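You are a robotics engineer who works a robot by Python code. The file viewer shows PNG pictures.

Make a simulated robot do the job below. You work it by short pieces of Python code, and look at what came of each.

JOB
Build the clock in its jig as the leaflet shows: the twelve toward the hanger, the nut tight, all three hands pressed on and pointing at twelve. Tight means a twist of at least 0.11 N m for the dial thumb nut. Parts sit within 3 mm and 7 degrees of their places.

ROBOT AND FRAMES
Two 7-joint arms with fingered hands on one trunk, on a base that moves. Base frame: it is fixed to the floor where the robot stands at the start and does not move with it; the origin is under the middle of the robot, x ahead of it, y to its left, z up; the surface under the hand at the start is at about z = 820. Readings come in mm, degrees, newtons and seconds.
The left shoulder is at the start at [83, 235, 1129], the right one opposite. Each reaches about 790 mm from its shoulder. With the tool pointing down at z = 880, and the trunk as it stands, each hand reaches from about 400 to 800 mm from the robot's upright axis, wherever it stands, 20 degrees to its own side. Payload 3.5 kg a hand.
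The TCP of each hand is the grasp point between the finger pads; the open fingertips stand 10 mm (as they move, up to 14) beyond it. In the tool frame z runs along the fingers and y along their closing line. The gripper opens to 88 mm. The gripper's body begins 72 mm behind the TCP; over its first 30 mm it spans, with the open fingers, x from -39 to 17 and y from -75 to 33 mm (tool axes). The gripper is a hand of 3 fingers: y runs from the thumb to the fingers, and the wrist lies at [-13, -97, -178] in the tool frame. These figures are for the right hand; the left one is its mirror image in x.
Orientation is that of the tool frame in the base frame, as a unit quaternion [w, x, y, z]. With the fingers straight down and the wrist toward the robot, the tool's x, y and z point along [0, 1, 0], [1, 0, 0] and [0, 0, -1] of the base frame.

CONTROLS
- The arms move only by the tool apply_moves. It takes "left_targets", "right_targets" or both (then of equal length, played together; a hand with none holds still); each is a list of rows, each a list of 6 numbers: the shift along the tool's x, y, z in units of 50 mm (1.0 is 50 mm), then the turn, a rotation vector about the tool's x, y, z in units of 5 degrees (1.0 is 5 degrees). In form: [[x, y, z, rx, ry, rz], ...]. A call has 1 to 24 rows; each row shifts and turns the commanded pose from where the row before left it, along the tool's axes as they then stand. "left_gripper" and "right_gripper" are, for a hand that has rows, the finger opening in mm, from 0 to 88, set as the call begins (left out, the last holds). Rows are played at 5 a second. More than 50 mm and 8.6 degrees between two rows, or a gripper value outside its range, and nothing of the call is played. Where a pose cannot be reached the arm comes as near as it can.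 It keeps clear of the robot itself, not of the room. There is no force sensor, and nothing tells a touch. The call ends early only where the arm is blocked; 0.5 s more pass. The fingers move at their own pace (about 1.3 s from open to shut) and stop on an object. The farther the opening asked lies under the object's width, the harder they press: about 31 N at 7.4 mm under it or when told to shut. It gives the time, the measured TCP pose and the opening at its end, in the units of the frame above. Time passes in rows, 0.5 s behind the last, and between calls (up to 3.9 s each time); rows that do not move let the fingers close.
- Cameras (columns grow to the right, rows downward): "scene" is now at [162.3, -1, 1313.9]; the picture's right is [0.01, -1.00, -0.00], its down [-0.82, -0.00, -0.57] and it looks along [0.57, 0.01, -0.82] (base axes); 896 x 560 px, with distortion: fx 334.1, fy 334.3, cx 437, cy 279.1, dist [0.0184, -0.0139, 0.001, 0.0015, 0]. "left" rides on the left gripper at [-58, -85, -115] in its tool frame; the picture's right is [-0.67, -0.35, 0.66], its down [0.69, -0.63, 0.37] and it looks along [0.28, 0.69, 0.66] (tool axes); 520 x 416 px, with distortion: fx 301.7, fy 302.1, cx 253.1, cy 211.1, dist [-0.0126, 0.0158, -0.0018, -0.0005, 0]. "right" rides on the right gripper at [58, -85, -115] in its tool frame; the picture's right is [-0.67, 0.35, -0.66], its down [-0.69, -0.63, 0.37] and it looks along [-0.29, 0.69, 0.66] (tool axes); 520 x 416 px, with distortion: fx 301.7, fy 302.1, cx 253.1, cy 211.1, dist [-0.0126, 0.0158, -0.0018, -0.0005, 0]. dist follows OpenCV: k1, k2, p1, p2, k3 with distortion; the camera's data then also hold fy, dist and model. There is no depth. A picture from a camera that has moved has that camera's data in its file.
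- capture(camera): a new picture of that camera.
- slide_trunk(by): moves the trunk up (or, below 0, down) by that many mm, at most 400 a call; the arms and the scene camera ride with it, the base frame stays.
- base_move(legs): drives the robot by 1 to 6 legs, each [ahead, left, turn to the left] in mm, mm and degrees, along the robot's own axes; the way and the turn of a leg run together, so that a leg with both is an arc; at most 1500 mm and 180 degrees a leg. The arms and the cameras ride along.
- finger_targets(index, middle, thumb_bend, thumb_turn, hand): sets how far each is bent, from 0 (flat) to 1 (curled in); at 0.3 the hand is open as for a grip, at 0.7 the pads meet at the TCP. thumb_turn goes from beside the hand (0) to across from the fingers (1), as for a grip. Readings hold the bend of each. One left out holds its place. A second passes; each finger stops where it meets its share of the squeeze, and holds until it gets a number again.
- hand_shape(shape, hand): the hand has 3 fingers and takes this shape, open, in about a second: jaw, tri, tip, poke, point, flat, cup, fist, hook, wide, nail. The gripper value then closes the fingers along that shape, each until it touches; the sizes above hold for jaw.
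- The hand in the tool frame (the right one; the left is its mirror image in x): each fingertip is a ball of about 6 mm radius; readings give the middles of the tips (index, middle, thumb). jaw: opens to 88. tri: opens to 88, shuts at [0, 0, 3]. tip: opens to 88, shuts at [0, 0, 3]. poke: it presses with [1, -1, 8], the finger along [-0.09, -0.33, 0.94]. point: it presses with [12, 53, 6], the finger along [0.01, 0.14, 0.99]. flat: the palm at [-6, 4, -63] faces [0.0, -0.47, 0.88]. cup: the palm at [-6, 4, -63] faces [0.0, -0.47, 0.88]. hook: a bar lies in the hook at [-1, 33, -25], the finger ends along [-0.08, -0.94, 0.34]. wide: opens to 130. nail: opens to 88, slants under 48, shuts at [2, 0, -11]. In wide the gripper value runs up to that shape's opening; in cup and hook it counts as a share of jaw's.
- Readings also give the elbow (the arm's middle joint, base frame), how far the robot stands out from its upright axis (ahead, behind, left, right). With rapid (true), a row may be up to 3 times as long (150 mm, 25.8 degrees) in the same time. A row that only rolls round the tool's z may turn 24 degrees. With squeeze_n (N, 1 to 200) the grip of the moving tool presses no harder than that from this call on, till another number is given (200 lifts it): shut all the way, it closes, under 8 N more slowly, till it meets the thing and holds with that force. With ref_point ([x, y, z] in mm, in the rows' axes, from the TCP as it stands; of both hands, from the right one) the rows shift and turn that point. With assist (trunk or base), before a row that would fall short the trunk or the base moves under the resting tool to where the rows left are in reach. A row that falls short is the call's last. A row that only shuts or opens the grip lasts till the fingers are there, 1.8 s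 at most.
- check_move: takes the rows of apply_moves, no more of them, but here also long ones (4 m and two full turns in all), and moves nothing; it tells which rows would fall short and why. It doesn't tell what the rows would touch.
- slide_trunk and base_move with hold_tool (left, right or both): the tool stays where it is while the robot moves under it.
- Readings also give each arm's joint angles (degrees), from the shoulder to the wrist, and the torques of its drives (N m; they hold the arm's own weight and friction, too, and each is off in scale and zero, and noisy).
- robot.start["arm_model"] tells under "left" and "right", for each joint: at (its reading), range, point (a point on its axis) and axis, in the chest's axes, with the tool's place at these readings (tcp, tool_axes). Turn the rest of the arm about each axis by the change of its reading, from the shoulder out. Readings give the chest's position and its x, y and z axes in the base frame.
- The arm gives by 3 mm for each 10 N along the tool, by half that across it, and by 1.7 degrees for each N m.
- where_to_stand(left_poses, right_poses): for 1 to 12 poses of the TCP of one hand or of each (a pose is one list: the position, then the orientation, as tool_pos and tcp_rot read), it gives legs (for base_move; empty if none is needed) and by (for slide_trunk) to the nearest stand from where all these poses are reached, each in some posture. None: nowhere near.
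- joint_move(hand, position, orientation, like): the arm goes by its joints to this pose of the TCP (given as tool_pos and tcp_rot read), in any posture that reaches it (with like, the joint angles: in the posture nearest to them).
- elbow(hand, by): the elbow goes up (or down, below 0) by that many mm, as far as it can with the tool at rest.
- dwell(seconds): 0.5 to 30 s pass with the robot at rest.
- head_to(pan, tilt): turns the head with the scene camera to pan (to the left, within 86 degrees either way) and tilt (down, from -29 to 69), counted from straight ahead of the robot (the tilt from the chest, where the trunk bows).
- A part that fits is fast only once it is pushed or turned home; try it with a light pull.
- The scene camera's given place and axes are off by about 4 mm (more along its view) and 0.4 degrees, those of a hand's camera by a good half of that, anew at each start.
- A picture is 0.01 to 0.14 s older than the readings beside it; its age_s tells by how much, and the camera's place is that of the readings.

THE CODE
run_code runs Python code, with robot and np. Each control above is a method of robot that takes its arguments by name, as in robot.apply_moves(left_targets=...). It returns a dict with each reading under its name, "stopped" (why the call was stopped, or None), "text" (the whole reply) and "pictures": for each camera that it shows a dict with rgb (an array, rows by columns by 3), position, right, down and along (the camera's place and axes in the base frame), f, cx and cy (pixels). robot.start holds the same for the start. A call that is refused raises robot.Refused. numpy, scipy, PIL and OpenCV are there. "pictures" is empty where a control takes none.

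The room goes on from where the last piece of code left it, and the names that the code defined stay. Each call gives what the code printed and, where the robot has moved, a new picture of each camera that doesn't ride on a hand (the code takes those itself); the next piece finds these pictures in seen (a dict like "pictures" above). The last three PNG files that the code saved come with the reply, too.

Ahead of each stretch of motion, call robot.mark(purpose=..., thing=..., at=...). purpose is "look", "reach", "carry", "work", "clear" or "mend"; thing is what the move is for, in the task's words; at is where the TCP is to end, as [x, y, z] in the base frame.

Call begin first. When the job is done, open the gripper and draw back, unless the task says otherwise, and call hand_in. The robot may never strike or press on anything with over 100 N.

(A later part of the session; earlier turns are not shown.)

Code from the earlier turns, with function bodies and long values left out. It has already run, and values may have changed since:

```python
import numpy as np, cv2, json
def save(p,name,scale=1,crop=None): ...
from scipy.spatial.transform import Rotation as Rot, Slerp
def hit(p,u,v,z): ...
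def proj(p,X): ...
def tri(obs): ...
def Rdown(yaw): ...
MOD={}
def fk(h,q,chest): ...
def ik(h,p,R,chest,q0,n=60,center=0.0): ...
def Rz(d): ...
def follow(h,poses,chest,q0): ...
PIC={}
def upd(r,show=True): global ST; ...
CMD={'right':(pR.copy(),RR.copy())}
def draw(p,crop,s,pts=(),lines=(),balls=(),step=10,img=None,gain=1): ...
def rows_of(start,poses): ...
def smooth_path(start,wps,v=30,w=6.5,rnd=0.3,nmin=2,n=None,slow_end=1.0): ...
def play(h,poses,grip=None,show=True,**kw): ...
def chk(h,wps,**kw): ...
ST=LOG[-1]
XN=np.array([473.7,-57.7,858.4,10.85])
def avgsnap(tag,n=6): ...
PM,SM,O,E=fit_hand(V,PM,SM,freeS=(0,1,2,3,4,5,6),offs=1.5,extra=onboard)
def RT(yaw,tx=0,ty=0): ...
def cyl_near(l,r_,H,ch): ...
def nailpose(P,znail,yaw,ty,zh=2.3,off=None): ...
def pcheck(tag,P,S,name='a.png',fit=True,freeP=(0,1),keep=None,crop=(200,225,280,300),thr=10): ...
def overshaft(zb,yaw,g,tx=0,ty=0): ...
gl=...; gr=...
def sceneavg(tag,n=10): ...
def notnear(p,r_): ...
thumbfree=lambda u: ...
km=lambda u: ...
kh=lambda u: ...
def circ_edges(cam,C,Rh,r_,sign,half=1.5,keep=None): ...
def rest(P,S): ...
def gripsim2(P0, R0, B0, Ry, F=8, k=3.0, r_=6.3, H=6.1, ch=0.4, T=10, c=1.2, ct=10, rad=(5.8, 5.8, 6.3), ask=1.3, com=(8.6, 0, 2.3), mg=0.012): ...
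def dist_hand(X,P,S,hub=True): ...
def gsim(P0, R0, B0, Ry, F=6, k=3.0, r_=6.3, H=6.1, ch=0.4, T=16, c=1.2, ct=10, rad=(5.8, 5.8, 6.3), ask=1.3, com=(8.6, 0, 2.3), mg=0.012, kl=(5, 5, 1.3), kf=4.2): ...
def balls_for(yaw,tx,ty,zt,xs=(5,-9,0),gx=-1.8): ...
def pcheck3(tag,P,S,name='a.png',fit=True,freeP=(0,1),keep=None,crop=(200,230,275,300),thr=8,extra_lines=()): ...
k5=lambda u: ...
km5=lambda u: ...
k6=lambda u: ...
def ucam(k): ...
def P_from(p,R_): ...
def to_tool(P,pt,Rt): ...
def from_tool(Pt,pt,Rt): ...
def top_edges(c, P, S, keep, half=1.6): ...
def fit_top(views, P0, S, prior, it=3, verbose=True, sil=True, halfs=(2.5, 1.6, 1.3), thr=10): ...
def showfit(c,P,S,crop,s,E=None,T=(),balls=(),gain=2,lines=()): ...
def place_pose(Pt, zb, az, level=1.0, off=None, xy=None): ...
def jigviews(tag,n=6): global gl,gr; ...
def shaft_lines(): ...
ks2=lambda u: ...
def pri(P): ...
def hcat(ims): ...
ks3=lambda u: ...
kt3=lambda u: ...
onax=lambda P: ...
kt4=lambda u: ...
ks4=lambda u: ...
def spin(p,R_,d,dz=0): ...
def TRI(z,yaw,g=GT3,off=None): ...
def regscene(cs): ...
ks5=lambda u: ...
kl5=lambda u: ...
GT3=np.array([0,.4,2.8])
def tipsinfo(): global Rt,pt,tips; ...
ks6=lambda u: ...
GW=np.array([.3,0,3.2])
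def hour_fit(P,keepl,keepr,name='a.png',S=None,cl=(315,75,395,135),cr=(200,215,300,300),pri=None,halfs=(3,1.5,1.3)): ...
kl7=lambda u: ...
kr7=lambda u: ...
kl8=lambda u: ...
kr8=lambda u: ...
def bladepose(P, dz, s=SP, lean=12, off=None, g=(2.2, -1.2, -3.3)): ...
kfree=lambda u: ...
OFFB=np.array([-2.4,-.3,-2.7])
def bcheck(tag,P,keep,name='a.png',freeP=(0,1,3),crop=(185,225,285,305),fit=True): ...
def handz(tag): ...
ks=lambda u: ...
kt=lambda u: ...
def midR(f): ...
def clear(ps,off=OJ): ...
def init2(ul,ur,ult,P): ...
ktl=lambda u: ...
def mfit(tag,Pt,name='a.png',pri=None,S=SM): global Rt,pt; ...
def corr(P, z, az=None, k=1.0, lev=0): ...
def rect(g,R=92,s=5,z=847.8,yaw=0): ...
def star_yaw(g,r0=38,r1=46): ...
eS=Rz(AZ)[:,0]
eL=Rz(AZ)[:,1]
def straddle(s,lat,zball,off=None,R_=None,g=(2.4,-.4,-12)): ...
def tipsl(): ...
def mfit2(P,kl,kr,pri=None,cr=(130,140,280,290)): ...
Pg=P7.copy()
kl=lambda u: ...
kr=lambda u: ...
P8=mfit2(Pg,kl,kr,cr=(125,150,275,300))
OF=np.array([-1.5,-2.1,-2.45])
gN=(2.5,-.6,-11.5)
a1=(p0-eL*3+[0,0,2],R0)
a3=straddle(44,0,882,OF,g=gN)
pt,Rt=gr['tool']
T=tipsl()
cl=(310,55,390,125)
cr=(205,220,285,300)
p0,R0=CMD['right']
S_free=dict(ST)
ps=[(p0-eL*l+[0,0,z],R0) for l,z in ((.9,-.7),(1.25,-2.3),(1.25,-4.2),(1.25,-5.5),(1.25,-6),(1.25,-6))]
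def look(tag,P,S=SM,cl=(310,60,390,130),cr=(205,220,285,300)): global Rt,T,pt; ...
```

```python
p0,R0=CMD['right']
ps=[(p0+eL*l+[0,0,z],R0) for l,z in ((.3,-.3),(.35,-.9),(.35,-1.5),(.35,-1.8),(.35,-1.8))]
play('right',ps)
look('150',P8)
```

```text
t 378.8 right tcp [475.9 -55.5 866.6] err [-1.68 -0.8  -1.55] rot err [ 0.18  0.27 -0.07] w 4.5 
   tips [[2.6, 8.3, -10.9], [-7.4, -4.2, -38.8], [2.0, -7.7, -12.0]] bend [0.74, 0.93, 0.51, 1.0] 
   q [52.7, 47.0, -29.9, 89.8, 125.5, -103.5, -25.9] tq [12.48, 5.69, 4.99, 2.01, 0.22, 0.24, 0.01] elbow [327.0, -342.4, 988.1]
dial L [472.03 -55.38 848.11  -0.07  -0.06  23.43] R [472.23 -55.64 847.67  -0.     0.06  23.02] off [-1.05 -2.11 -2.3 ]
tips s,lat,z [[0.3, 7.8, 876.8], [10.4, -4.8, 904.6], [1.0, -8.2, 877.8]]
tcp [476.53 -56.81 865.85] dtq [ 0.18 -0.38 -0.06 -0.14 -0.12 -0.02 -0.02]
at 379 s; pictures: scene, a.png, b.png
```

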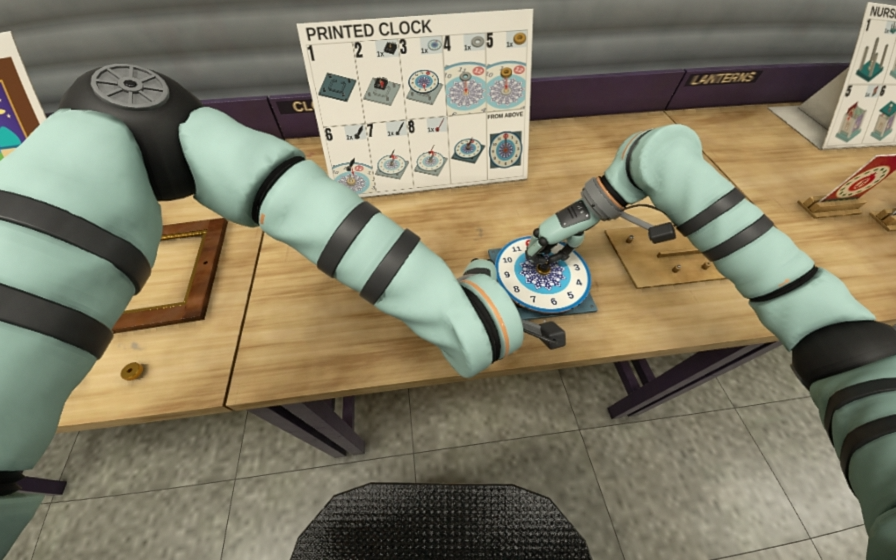

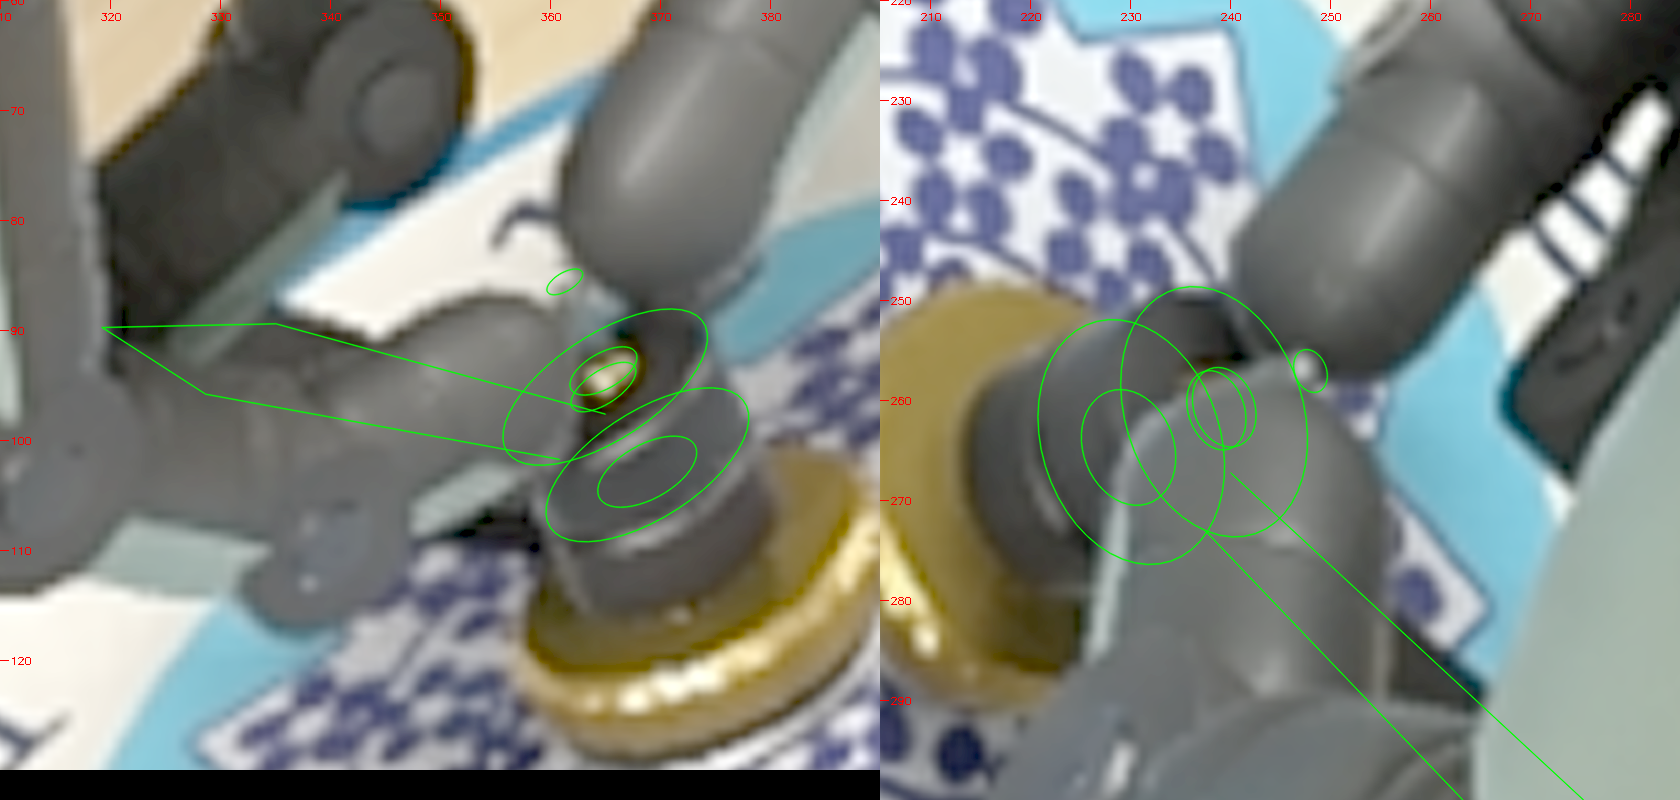

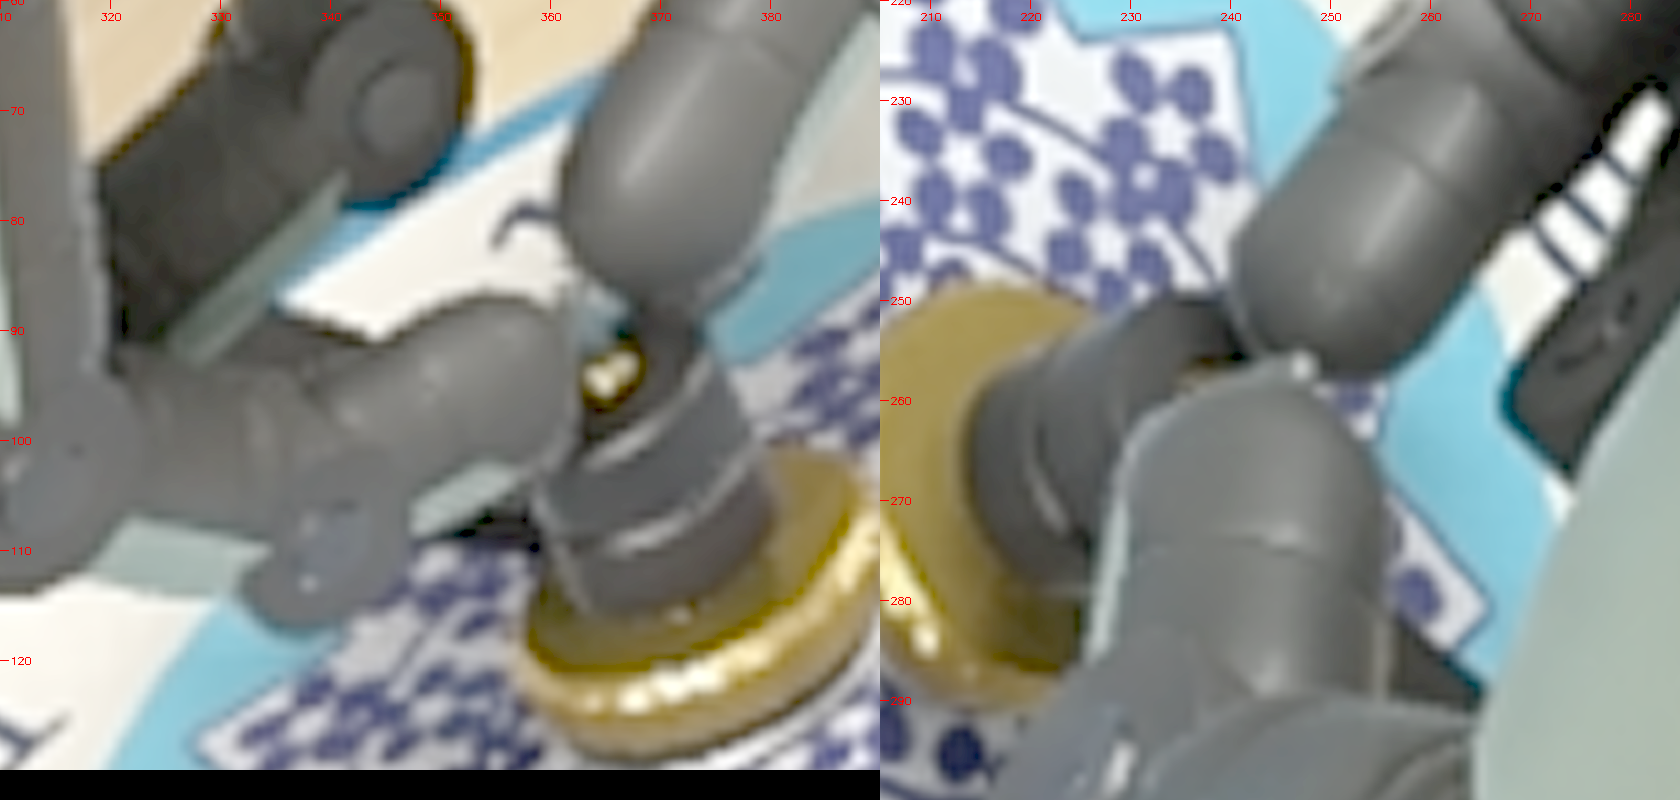

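```python
p0,R0=CMD['right']
ps=[(p0+[0,0,z],R0) for z in (-.5,-1.1,-1.7,-2,-2)]
play('right',ps)
Pg=np.r_[XN[:2],863.7,23.4,0,0]
look('151',Pg)
```

```text
t 380.1 right tcp [475.3 -54.9 866.5] err [-2.28 -0.2   0.35] rot err [ 0.29  0.29 -0.07] w 4.0 
   tips [[2.9, 7.5, -11.5], [-7.4, -4.2, -38.8], [2.0, -7.7, -12.0]] bend [0.75, 0.93, 0.51, 1.0] 
   q [52.7, 46.9, -29.9, 89.7, 125.4, -103.5, -25.9] tq [11.25, 6.36, 4.17, 1.81, -0.02, 0.0, -0.01] elbow [327.0, -342.4, 988.1]
dial L [472.03 -55.43 848.08  -0.08  -0.08  23.26] R [472.1  -55.62 847.57   0.08   0.04  22.98] off [-1.34 -1.47 -0.25]
tips s,lat,z [[0.0, 7.7, 877.4], [10.4, -4.1, 904.7], [0.9, -7.5, 877.9]]
tcp [476.24 -56.17 865.9 ] dtq [-1.05  0.29 -0.88 -0.34 -0.36 -0.26 -0.04]
at 380 s; pictures: scene, a.png, b.png
```

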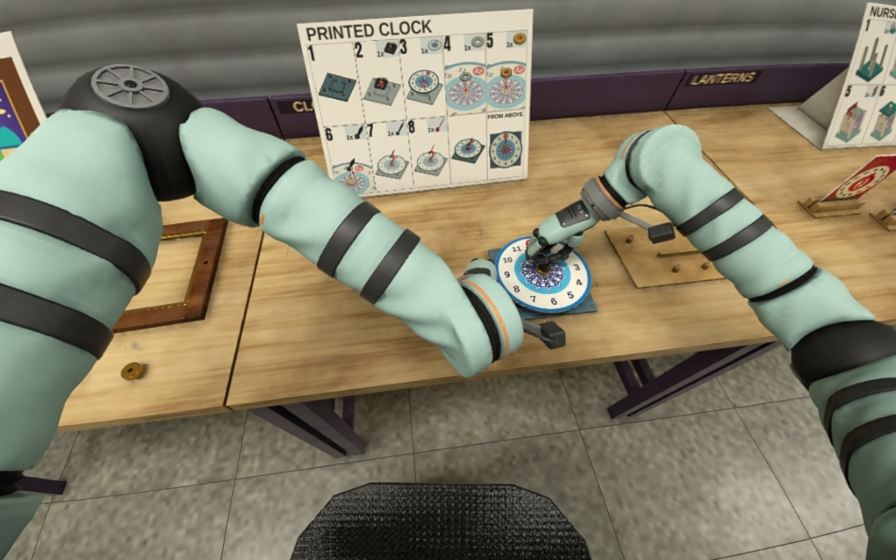

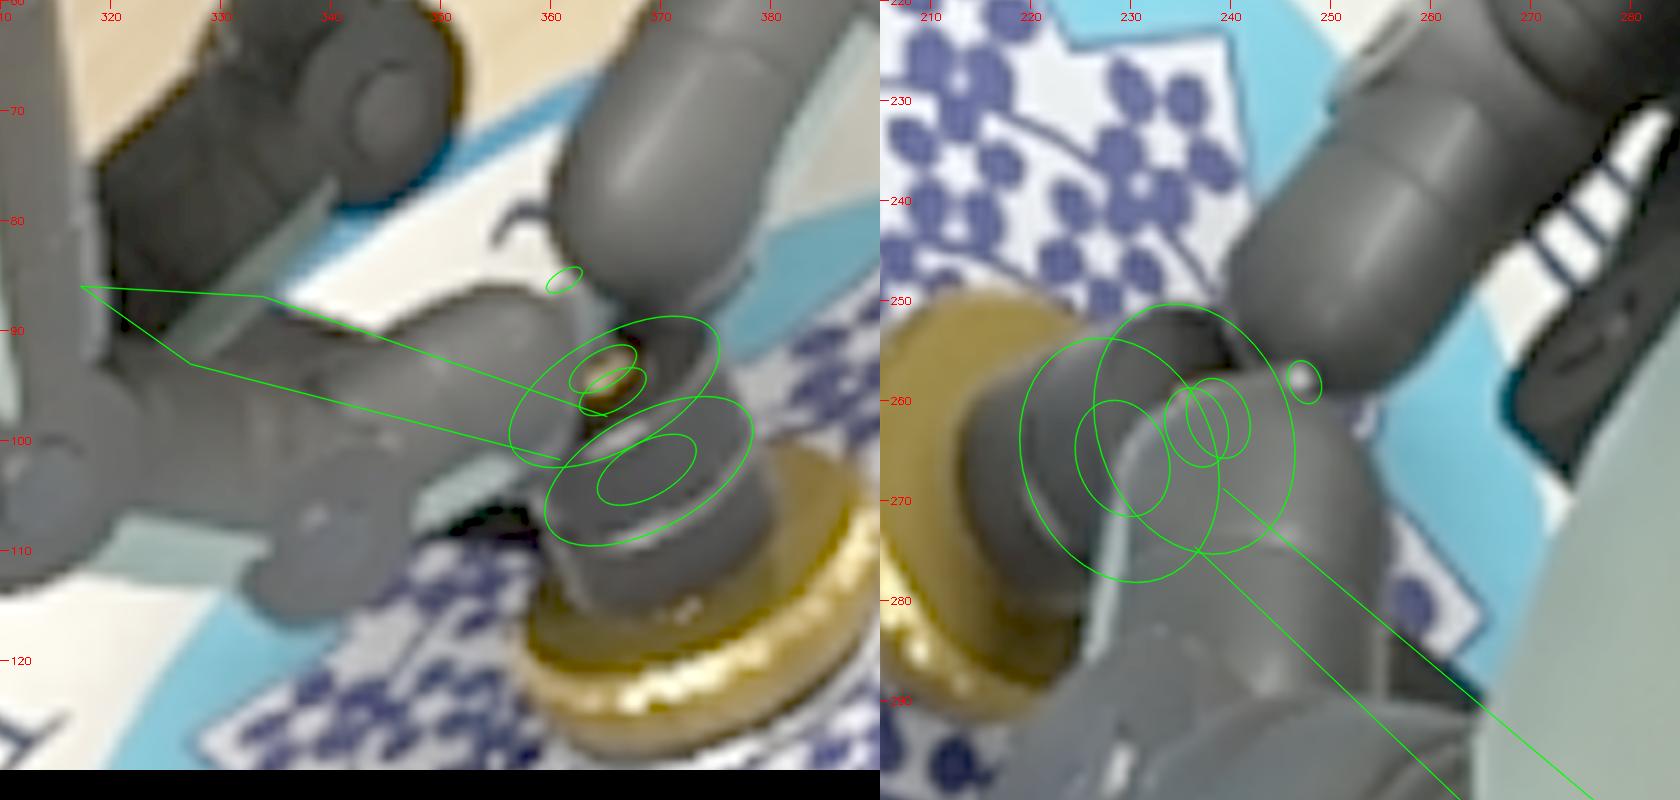

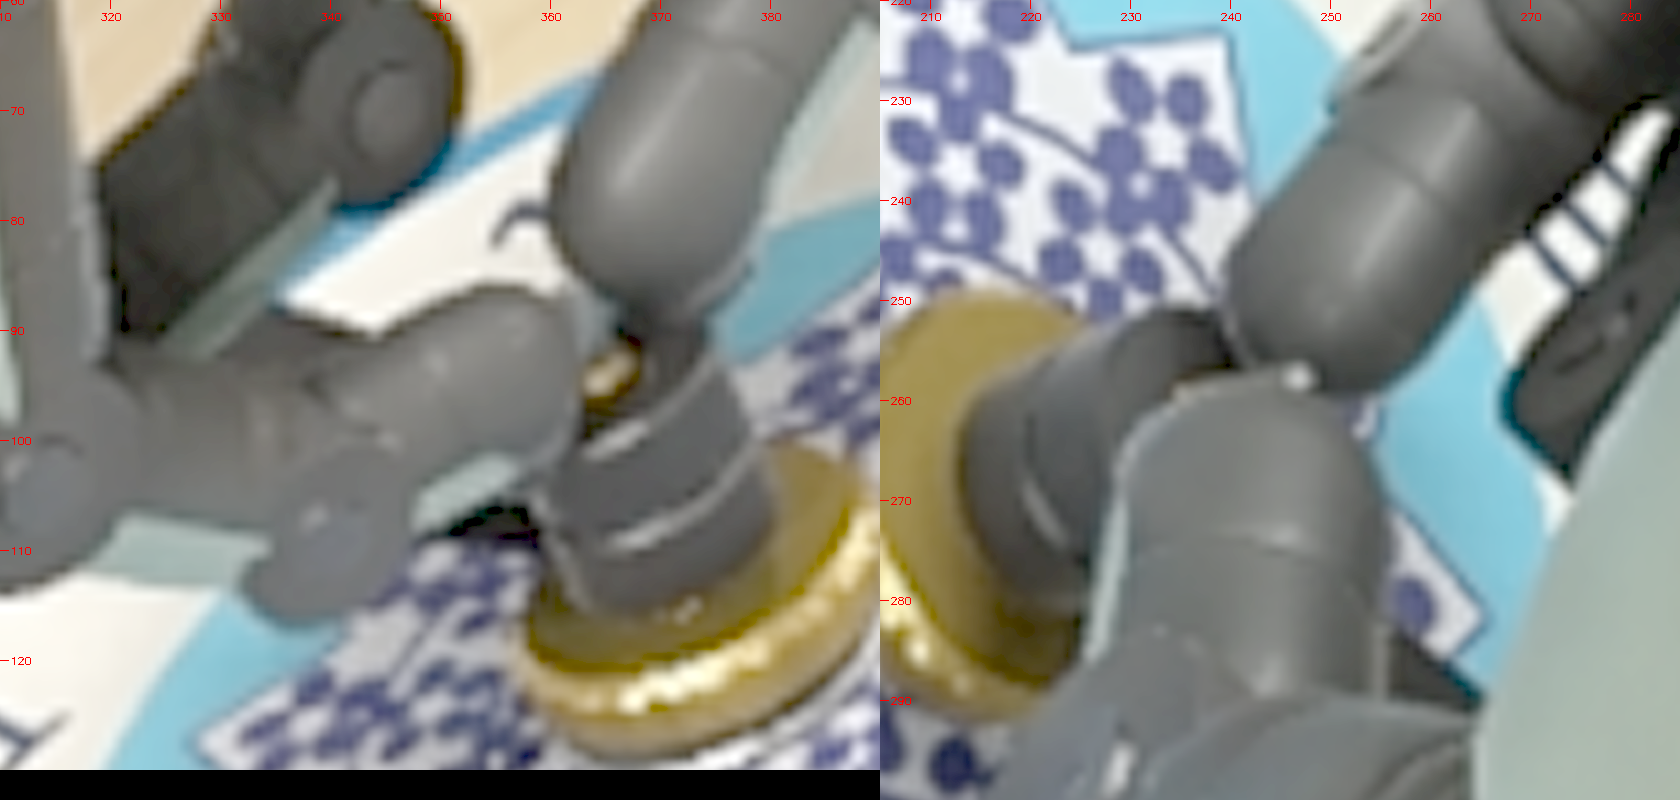

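```python
p0,R0=CMD['right']
play('right',[(p0+[0,0,z],R0) for z in (-.7,-1.5,-2,-2)])
look('152',Pg)
```

```text
t 381.4 right tcp [475.3 -54.8 866.4] err [-2.28 -0.1   2.25] rot err [ 0.29  0.29 -0.07] w 3.6 
   tips [[2.9, 7.5, -11.5], [-7.4, -4.2, -38.8], [2.0, -7.7, -12.0]] bend [0.75, 0.93, 0.52, 1.0] 
   q [52.7, 46.8, -29.9, 89.5, 125.4, -103.4, -26.1] tq [8.91, 5.65, 2.31, 1.27, -0.39, -0.33, -0.01] elbow [327.0, -342.4, 988.1]
dial L [472.15 -55.24 847.71  -0.09  -0.09  23.23] R [472.06 -55.54 847.55   0.01   0.06  22.97] off [-1.33 -1.54  1.68]
tips s,lat,z [[-0.0, 7.6, 877.4], [10.4, -4.3, 904.6], [0.9, -7.6, 877.8]]
tcp [476.25 -56.24 865.83] dtq [-3.39 -0.42 -2.74 -0.88 -0.73 -0.59 -0.04]
at 381 s; pictures: scene, a.png, b.png
```

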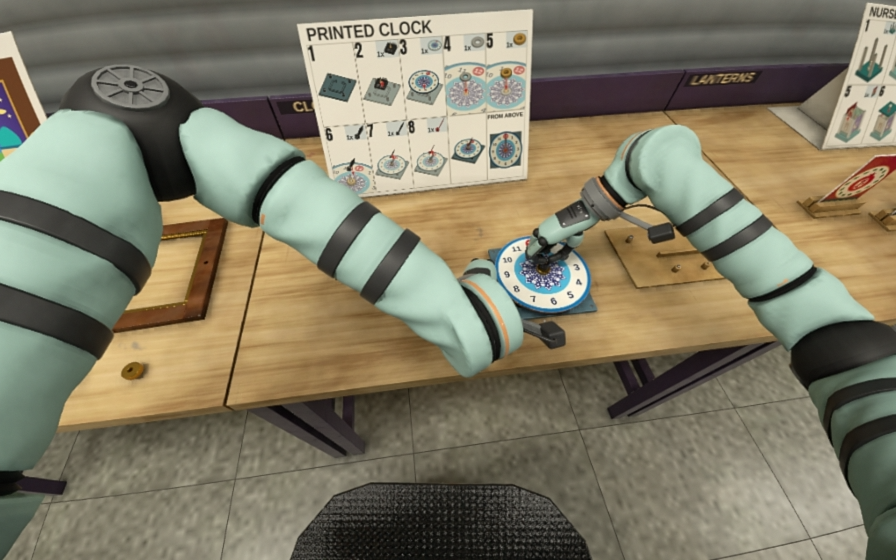

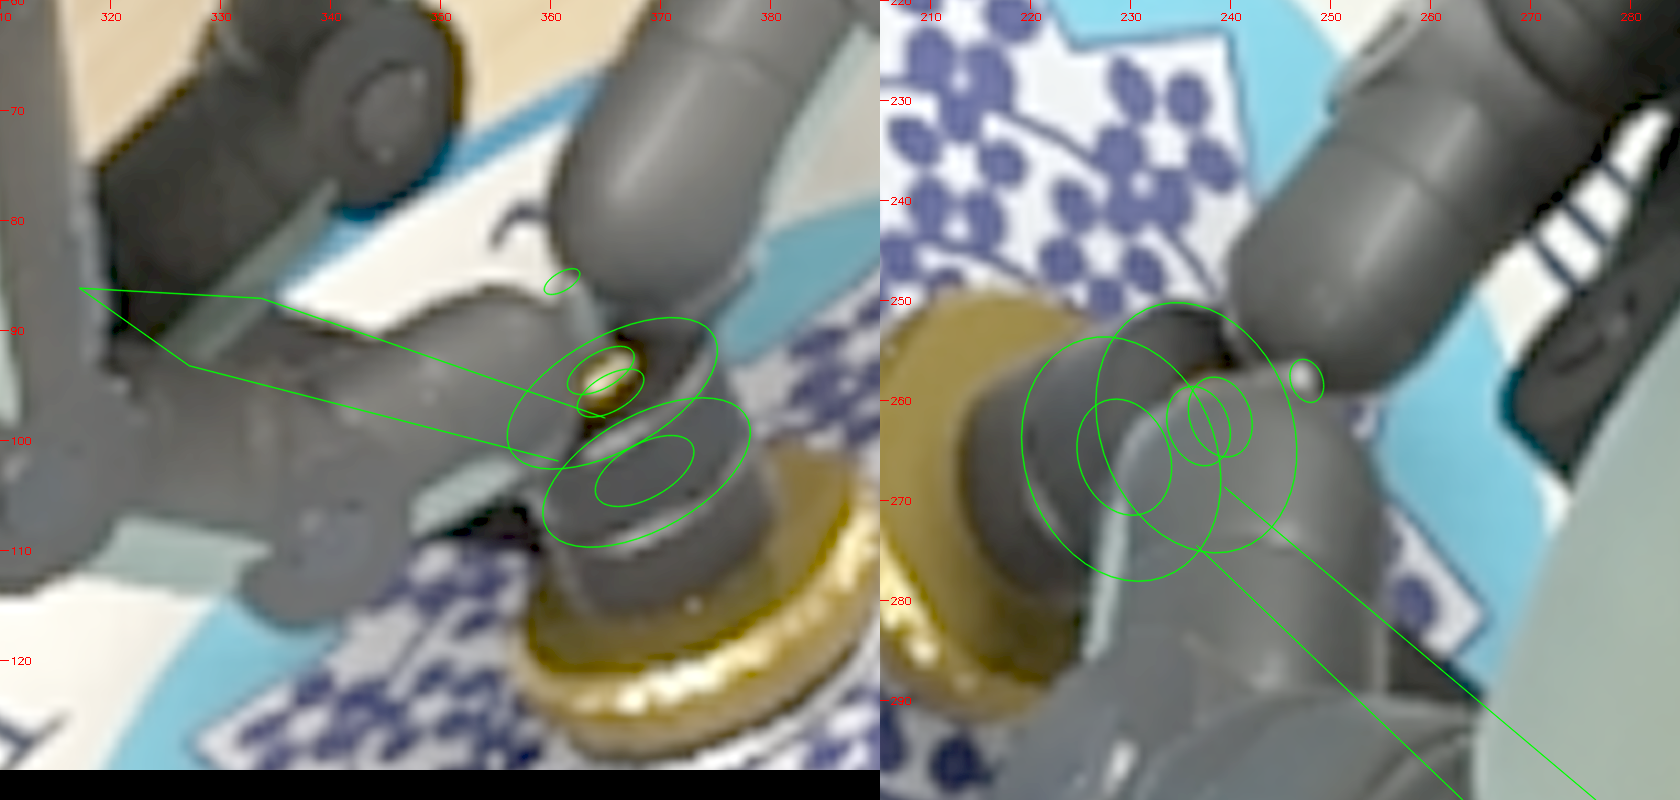

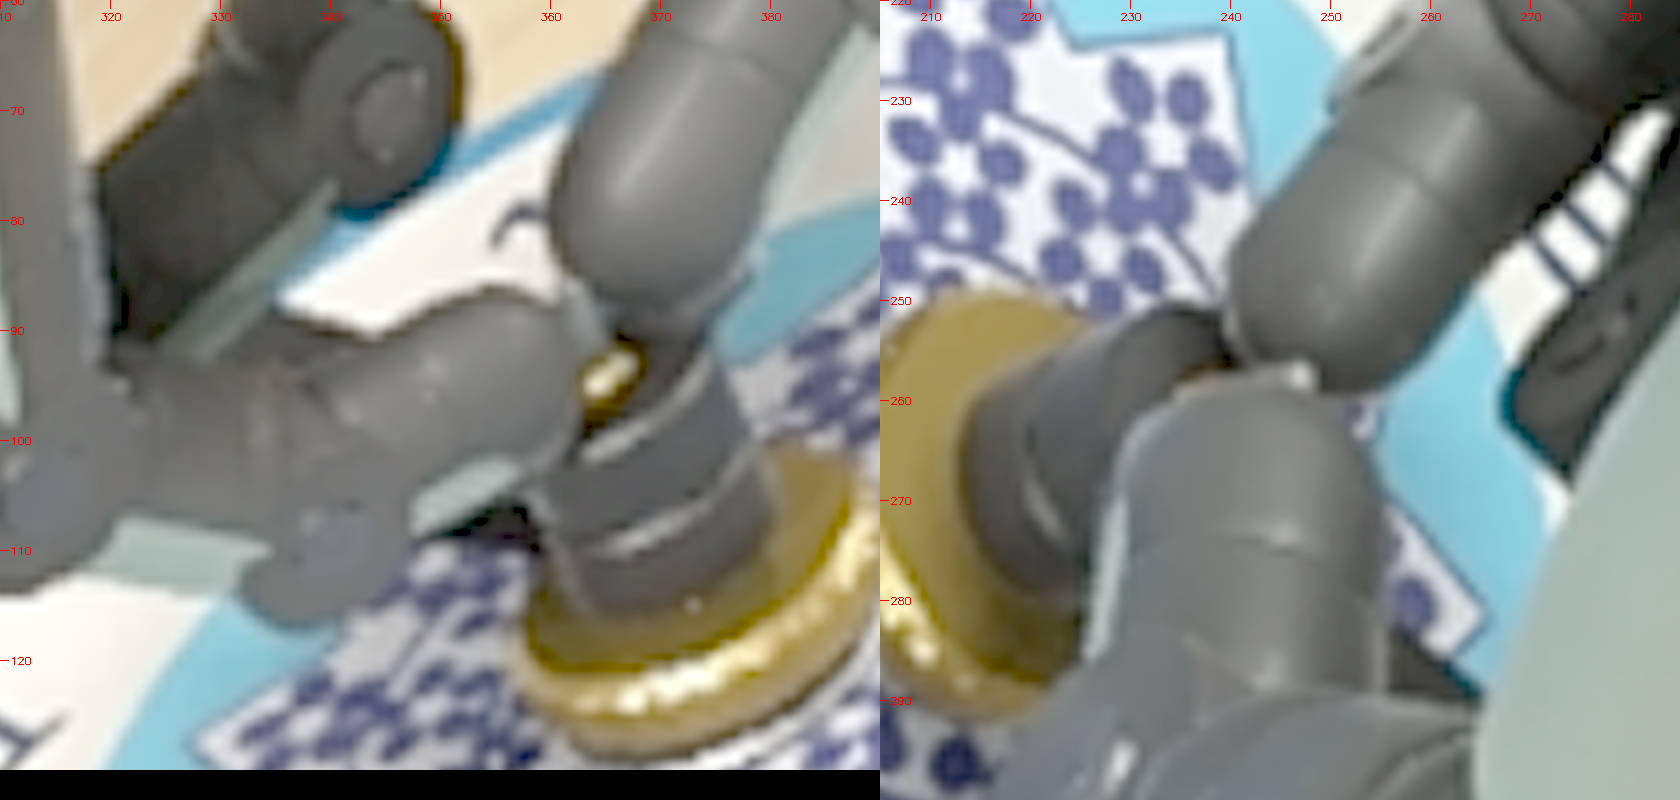

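```python
p0,R0=CMD['right']
robot.mark(purpose='clear',thing='minute hand',at=[float(x) for x in (p0+[0,0,40]).round()])
play('right',[(p0+[0,0,z]-eL*l,R0) for z,l in ((2,0),(5,0),(10,0),(19,1),(29,5),(36,11),(38,14))])
jigviews('153'); pt,Rt=gr['tool']
cl=(305,65,395,140); c0=proj(gr,np.r_[XN[:2],866]).astype(int); cr=(c0[0]-30,c0[1]-40,c0[0]+60,c0[1]+50)
save(hcat([showfit(gl,Pg,SM,cl,10,None,gain=2.2,lines=shaft_lines()),showfit(gr,Pg,SM,cr,9,None,gain=2)]),'a.png',1)
sceneavg('153'); s=PIC['153_s']; sc=dict(s); sc['cx']=s['cx']+4.02; sc['cy']=s['cy']-1.2
save(draw(sc,(690,215,770,285),13,gain=1.3,img=s.get('avg')),'b.png',1)
```

```text
t 383.3 right tcp [480.6 -69.6 901.4] err [-2.41 -1.99 -0.75] rot err [ 0.18  0.27 -0.07] w 3.8 
   tips [[3.3, 7.6, -10.4], [-7.4, -4.2, -38.8], [2.0, -7.7, -12.0]] bend [0.74, 0.93, 0.51, 1.0] 
   q [55.6, 50.9, -29.6, 90.7, 131.1, -105.8, -23.5] tq [13.22, 7.02, 5.17, 1.73, 0.4, 0.21, 0.02] elbow [331.7, -354.3, 1010.5]
dial L [472.06 -55.37 847.56  -0.1    0.06  23.05] R [472.93 -55.99 848.88  -0.     0.16  23.09] off [-1.83 -2.21 -1.59]
at 383 s; pictures: scene, a.png, b.png
```

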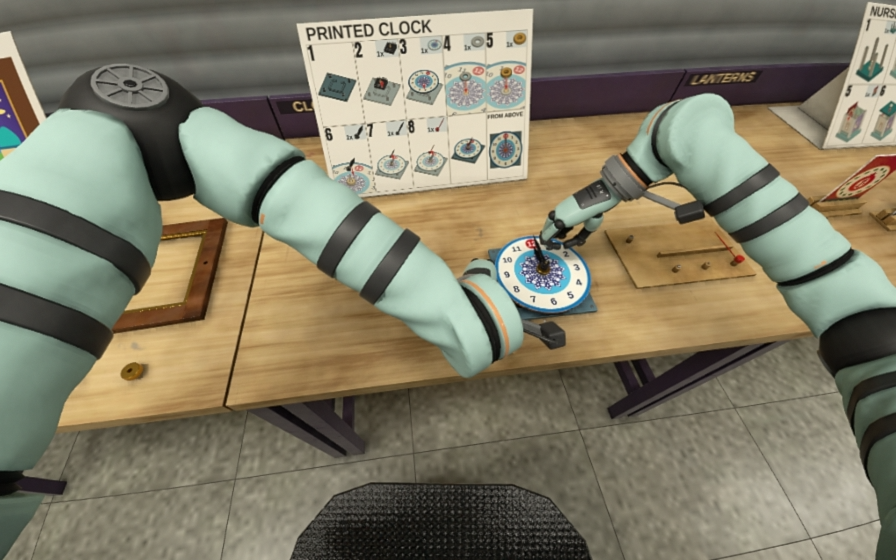

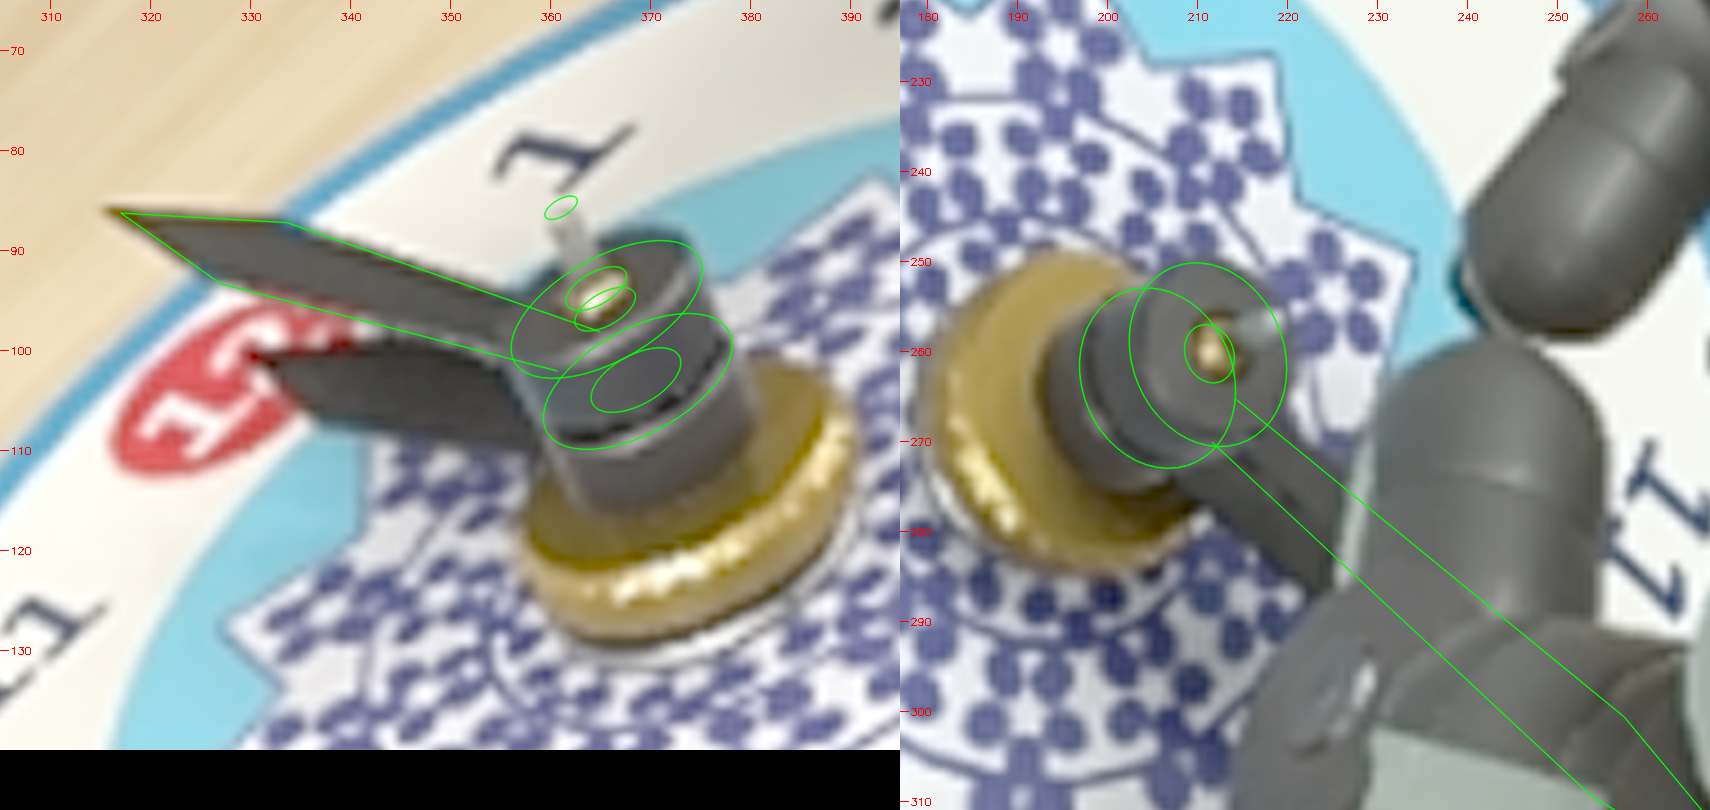

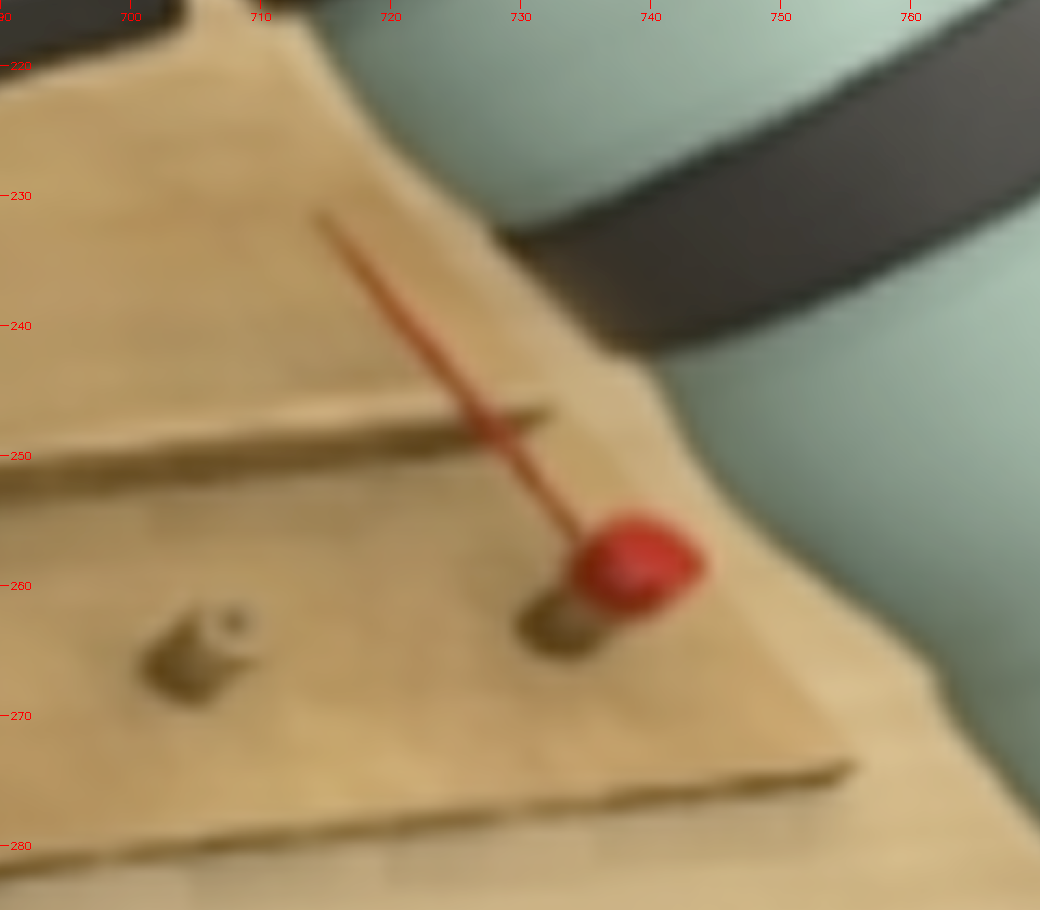

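```python
kl=lambda u:((u[:,0]>314)&(u[:,0]<352)&(u[:,1]<97))|((u[:,0]>366)&(u[:,1]<100))
kr=lambda u:(u[:,1]<255)
P_min,Es,Ts=fit_top([(gl,kl,lambda u:u[:,1]>96),(gr,kr,lambda u:u[:,0]<212)],np.r_[XN[:2],864.5,23.4,0,0],SM,lambda P:onax(P)+[P[5]/1*.4,P[4]/.7*.4],halfs=(2.5,1.5,1.3),thr=8)
for z in (837,838,839):
    a=hit(sc,738.3,259.2,z+3.3); b=hit(sc,714,231,z+1); print(z,a,b,np.degrees(np.arctan2(*(b-a)[1::-1])),np.linalg.norm((b-a)[:2]))
print(GT3,GW)
R2=Rdown(113); Hs=(np.array([596,-383.5,868.])-OFFB,R2); Gs=(np.array([596,-383.5,843.])-OFFB,R2)
chk('right',[(np.array([540,-230,905.]),R2),Hs,Gs],v=40)
```

```text
P [473.75 -57.39 865.15  24.01  -0.04  -1.11] dr [0.53 0.9 ] sd [0.08 0.08 0.1  0.22 0.27 0.72] n 129 mad 0.18
837 [ 596.04 -386.68  840.3 ] [ 660.39 -359.    838.  ] 23.279079078456704 70.05149503275662
838 [ 594.99 -385.82  841.3 ] [ 659.21 -358.2   839.  ] 23.274304843531727 69.90718388104277
839 [ 593.95 -384.96  842.3 ] [ 658.03 -357.4   840.  ] 23.269510856720117 69.76287321671961
[0.  0.4 2.8] [0.3 0.  3.2]
12 rows; right hand would fall short: row 10, 11 (row 10: the arm is stretched; short by 24.0 mm and 0.0 degrees; the last pose is in reach with the trunk moved by -100.0 mm; with assist the robot looks for a place from which the rows are in reach)
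right fingertips at the last pose, as now bent (base frame): [[590.0, -378.0, 853.0], [604.0, -384.0, 882.0], [597.0, -393.0, 855.0]]
at 383 s; pictures: scene
```

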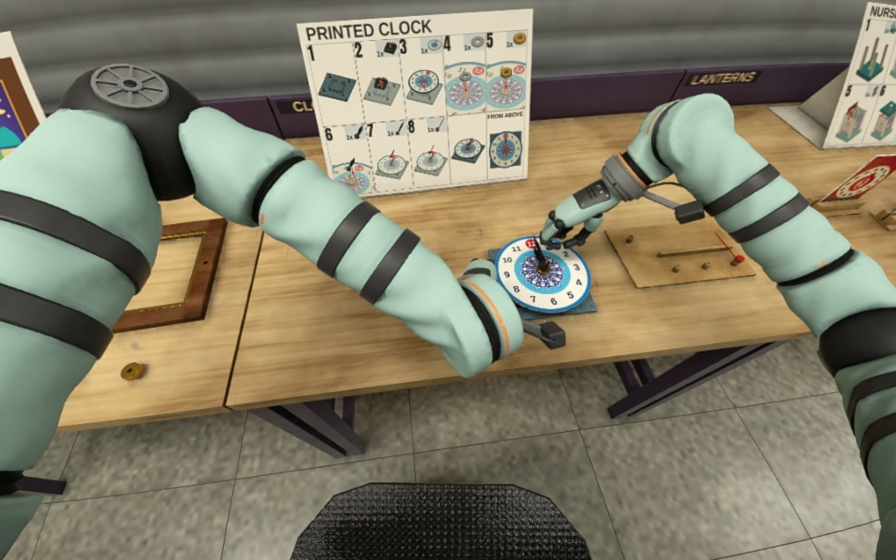

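```python
print(ST['stands out'],ST['trunk travel left (down, up)'],ST['robot x, y, heading'],ST['chest position'],ST['left_elbow'],ST['left_joint angles'])
def pose7(p,R_):
    q=Rot.from_matrix(R_).as_quat(); return [float(x) for x in p]+[float(q[3]),float(q[0]),float(q[1]),float(q[2])]
for yaw in (100,105,113):
  for lean in (0,4):
    R2=RT(yaw,-lean,0); Gs=(np.array([596,-385,843.])-OFFB,R2); Hs=(Gs[0]+[0,0,25],R2)
    ps=smooth_path(CMD['right'],[(np.array([540,-230,905.]),R2),Hs,Gs],v=40)
    print(yaw,lean,R2[:,2],robot.check_move(right_targets=rows_of(CMD['right'],ps))['text'].split('\n')[0])
R2=Rdown(110); Gs=(np.array([596,-385,843.])-OFFB,R2)
r=robot.where_to_stand(left_poses=[pose7(*CMD['left'])],right_poses=[pose7(*Gs),pose7(Gs[0]+[0,0,30],R2),pose7(*TRI(880,110))]); print(r['text'])
```

```text
[588.0, 253.0, 302.0, 502.0] [-199.0, 255.0] [-54.7, -21.9, 15.2] [-32.5, -15.3, 1121.8] [252.1, 291.4, 1166.0] [106.3, 24.5, -98.8, 118.6, 71.1, -99.6, 163.8]
100 0 [ 0.  0. -1.] right hand would fall short: row 11, 12 (row 11: the arm is stretched; short by 6.0 mm and 0.0 degrees; the last pose is in reach with the trunk moved by -150.0 mm; with assist the robot looks for a place from which the rows are in reach)
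100 4 [-0.01  0.07 -1.  ] right hand would fall short: row 11, 12 (row 11: the arm is stretched; short by 17.0 mm and 0.0 degrees; the last pose is in reach with the trunk moved by -50.0 mm; with assist the robot looks for a place from which the rows are in reach)
105 0 [ 0.  0. -1.] right hand would fall short: row 11, 12 (row 11: the arm is stretched; short by 15.0 mm and 0.0 degrees; the last pose is in reach with the trunk moved by -50.0 mm; with assist the robot looks for a place from which the rows are in reach)
105 4 [-0.02  0.07 -1.  ] right hand would fall short: row 11, 12 (row 11: the arm is stretched; short by 28.0 mm and 0.0 degrees; the last pose is in reach with the trunk moved by -100.0 mm; with assist the robot looks for a place from which the rows are in reach)
113 0 [ 0.  0. -1.] right hand would fall short: row 11, 12 (row 11: the arm is stretched; short by 29.0 mm and 0.0 degrees; the last pose is in reach with the trunk moved by -100.0 mm; with assist the robot looks for a place from which the rows are in reach)
113 4 [-0.03  0.06 -1.  ] right hand would fall short: row 10, 11, 12 (row 10: the arm is stretched; short by 10.0 mm and 0.0 degrees; the last pose is in reach with the trunk moved by -100.0 mm; with assist the robot looks for a place from which the rows are in reach)
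legs: [[75.0, -75.0, 0.0], [0.0, 0.0, 15.0]]
by: -100.0
at 383 s; pictures: scene
```

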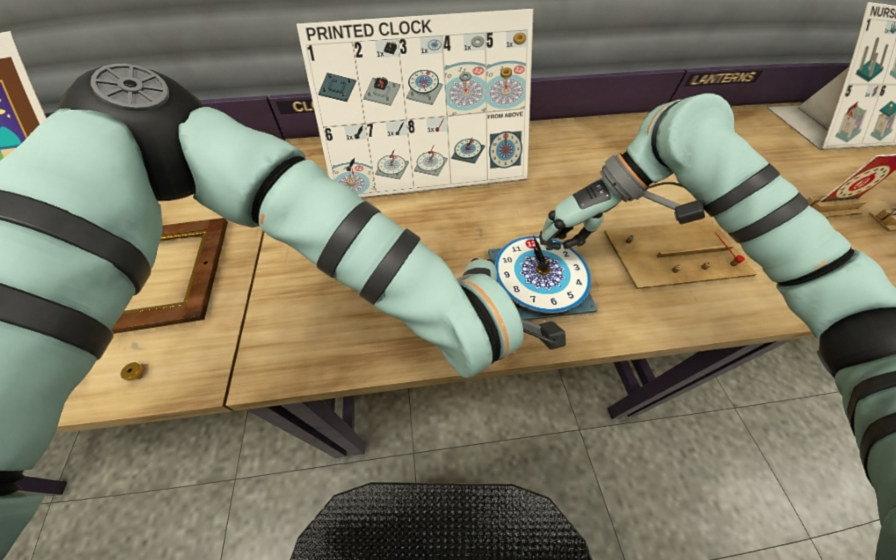

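```python
bx,by,bh=ST['robot x, y, heading']; Qb=Rz(bh)
def inb(X): return (Qb.T@(np.array(X)-[bx,by,0])).round(0)
for uv in((225,410),(520,372),(810,334)): print('edge',inb(hit(sc,*uv,820)))
for uv in((335,452),(362,450),(612,415),(640,400)): print('leg foot',inb(hit(sc,*uv,0)))
for uv in((440,484),(370,484),(520,490),(590,555),(295,555)): print('base front',inb(hit(sc,*uv,250)),inb(hit(sc,*uv,350)))
print(ST['chest axes'])
```

```text
edge [275. 307. 820.]
edge [ 332. -116.  820.]
edge [ 398. -586.  820.]
leg foot [328. 377.   0.]
leg foot [334. 283.   0.]
leg foot [ 458. -626.    0.]
leg foot [ 513. -747.    0.]
base front [221.   6. 250.] [215.   6. 350.]
base front [220. 196. 250.] [214. 177. 350.]
base front [ 209. -208.  250.] [ 205. -188.  350.]
base front [  77. -361.  250.] [  84. -327.  350.]
base front [ 70. 361. 250.] [ 79. 327. 350.]
[[0.9501, 0.2585, -0.1747], [-0.2623, 0.965, 0.0012], [0.1689, 0.0447, 0.9846]]
at 383 s; pictures: none, as the robot has not moved
```

```python
ch0=(np.array(ST['chest position']),np.array(ST['chest axes']).T)
p_,R_,_,_=fk('right',np.array(ST['right_joint angles']),ch0); print(p_,ST['right_tool_pos'])
for a,l in ((35,-35),(45,-50),(55,-60),(30,-70)):
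    d=Qb@np.array([a,l,0.]); ch=(ch0[0]+d,ch0[1])
    ql,e,mg,sv,P=ik('left',*CMD['left'],ch,ST['left_joint angles'],40,.4); out=[(a,l),'L',round(e,4),round(mg),round(sv,3),P[3].round()]
    R2=Rdown(111); Gs=(np.array([596,-385,843.])-OFFB,R2)
    st=(CMD['right'][0]+d,CMD['right'][1])
    ps=smooth_path(st,[(Gs[0]+[0,0,30],R2),Gs,(Gs[0]+[0,0,50],R2),TRI(895,111),TRI(875,111)],v=30,rnd=0)
    res=follow('right',ps,ch,ST['right_joint angles'])
    print(out,'R err',round(max(r[1] for r in res),4),'mg',round(min(r[2] for r in res)),'sv',round(min(r[3] for r in res),3),'elbow min',round(min(r[0][3] for r in res)),res[-1][0].round())
print(MOD['right']['rg'],MOD['left']['rg'])
```

```text
[477.42 -67.39 904.13] [480.6, -69.6, 901.4]
[(35, -35), 'L', np.float64(0.0), 16, np.float64(0.246), array([249., 314., 989.])] R err 0.0 mg 11 sv 0.212 elbow min 40 [ 55.  52. -39. 101. 123. -91. -20.]
[(45, -50), 'L', np.float64(0.0), 12, np.float64(0.223), array([255., 313., 983.])] R err 0.0 mg 11 sv 0.26 elbow min 50 [ 56.  52. -40. 104. 121. -89. -18.]
[(55, -60), 'L', np.float64(0.0), 9, np.float64(0.203), array([263., 312., 981.])] R err 0.0 mg 11 sv 0.285 elbow min 58 [ 56.  52. -42. 106. 119. -87. -16.]
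[(30, -70), 'L', np.float64(0.0), 11, np.float64(0.241), array([226., 310., 971.])] R err 0.0 mg 13 sv 0.266 elbow min 51 [ 59.  48. -41.  99. 119. -90. -17.]
[[ -66.  170.]
 [ -23.  147.]
 [-147.  147.]
 [   2.  144.]
 [-164.  164.]
 [-164.  164.]
 [-172.  172.]] [[ -66.  170.]
 [ -23.  147.]
 [-147.  147.]
 [   2.  144.]
 [-164.  164.]
 [-164.  164.]
 [-172.  172.]]
at 383 s; pictures: none, as the robot has not moved
```

```python
robot.mark(purpose='reach',thing='second hand',at=[596,-385,843])
r=robot.base_move(legs=[[38,-40,0]],hold_tool='left'); upd(r,False); print(r['stopped'],ST['robot x, y, heading']); 
print(ST['left_tool_pos'],ST['left_joint angles'],ST['right_tool_pos'])
print(CMD['left'][0],CMD['right'][0])
```

```text
None [-11.0, -50.9, 15.2]
[369.3, 24.3, 878.9] [105.8, 28.7, -100.6, 130.8, 72.3, -107.6, 173.5] [527.2, -98.1, 899.6]
[370.  23. 879.] [483.01 -67.61 902.15]
at 385 s; pictures: scene
```

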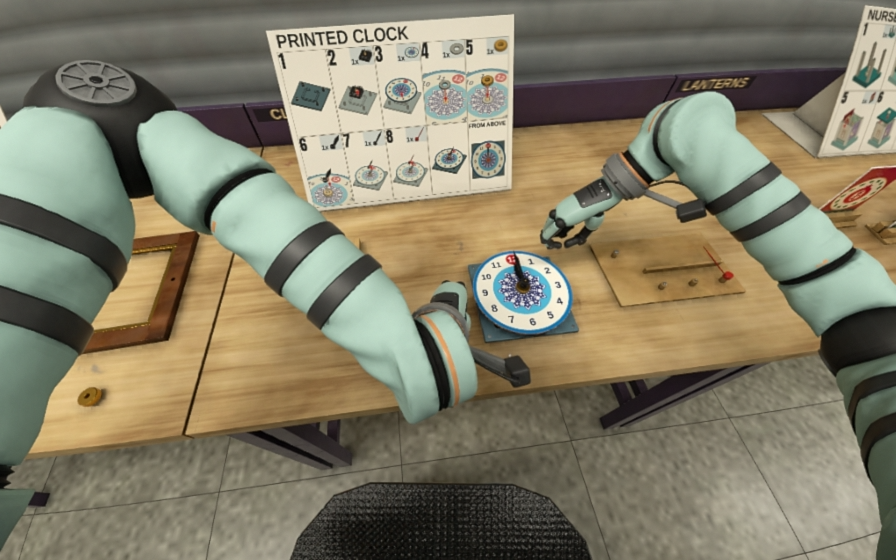

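```python
CMD['right']=(CMD['right'][0]+[43.7,-29.0,0],CMD['right'][1])
sceneavg('154'); s=PIC['154_s']; sc=dict(s); sc['cx']=s['cx']+4.02; sc['cy']=s['cy']-1.2
im=s['avg']; sub=im[266:286,718:740]; m=(sub[...,0]>1.9*sub[...,1]); ys,xs=np.nonzero(m); uc=(xs.mean()+718,ys.mean()+266); Xs=hit(sc,*uc,841.3); print(uc,Xs)
R2=Rdown(112); Gs=(np.r_[Xs[:2],843.]-OFFB,R2); Hs=(Gs[0]+[0,0,22],R2)
ps=smooth_path(CMD['right'],[(Gs[0]+[-12,50,52],R2),Hs],v=38,rnd=.5)
t=robot.check_move(right_targets=rows_of(CMD['right'],ps+[Gs]))['text']; print(len(ps),t)
if t.startswith('every'):
    upd(robot.hand_shape(shape='tri',hand='right'),False)
    play('right',ps+[ps[-1]],grip=24)
    avgsnap('155',6); save(np.clip(PIC['155_r']['avg'],0,255),'a.png',2)
```

```text
(np.float64(727.3125), np.float64(275.328125)) [ 596.33 -386.76  841.3 ]
11 every row is in reach
right fingertips at the last pose, as now bent (base frame): [[593.0, -381.0, 853.0], [607.0, -387.0, 882.0], [600.0, -395.0, 855.0]]
t 389.3 right tcp [ 598.1 -388.   865.2] err [-0.63 -1.54 -2.5 ] rot err [0.18 0.27 0.15] w 23.6 
   tips [[7.1, 18.2, 3.0], [-7.7, 18.1, 3.0], [0.1, -18.3, 1.6]] bend [0.59, 0.59, 0.59, 1.0] 
   q [52.7, 65.0, -24.0, 45.9, 150.9, -132.8, -58.7] tq [11.63, 10.78, 3.78, 2.07, 0.26, 0.21, 0.07] elbow [358.5, -440.0, 1049.9]
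at 389 s; pictures: scene, a.png
```

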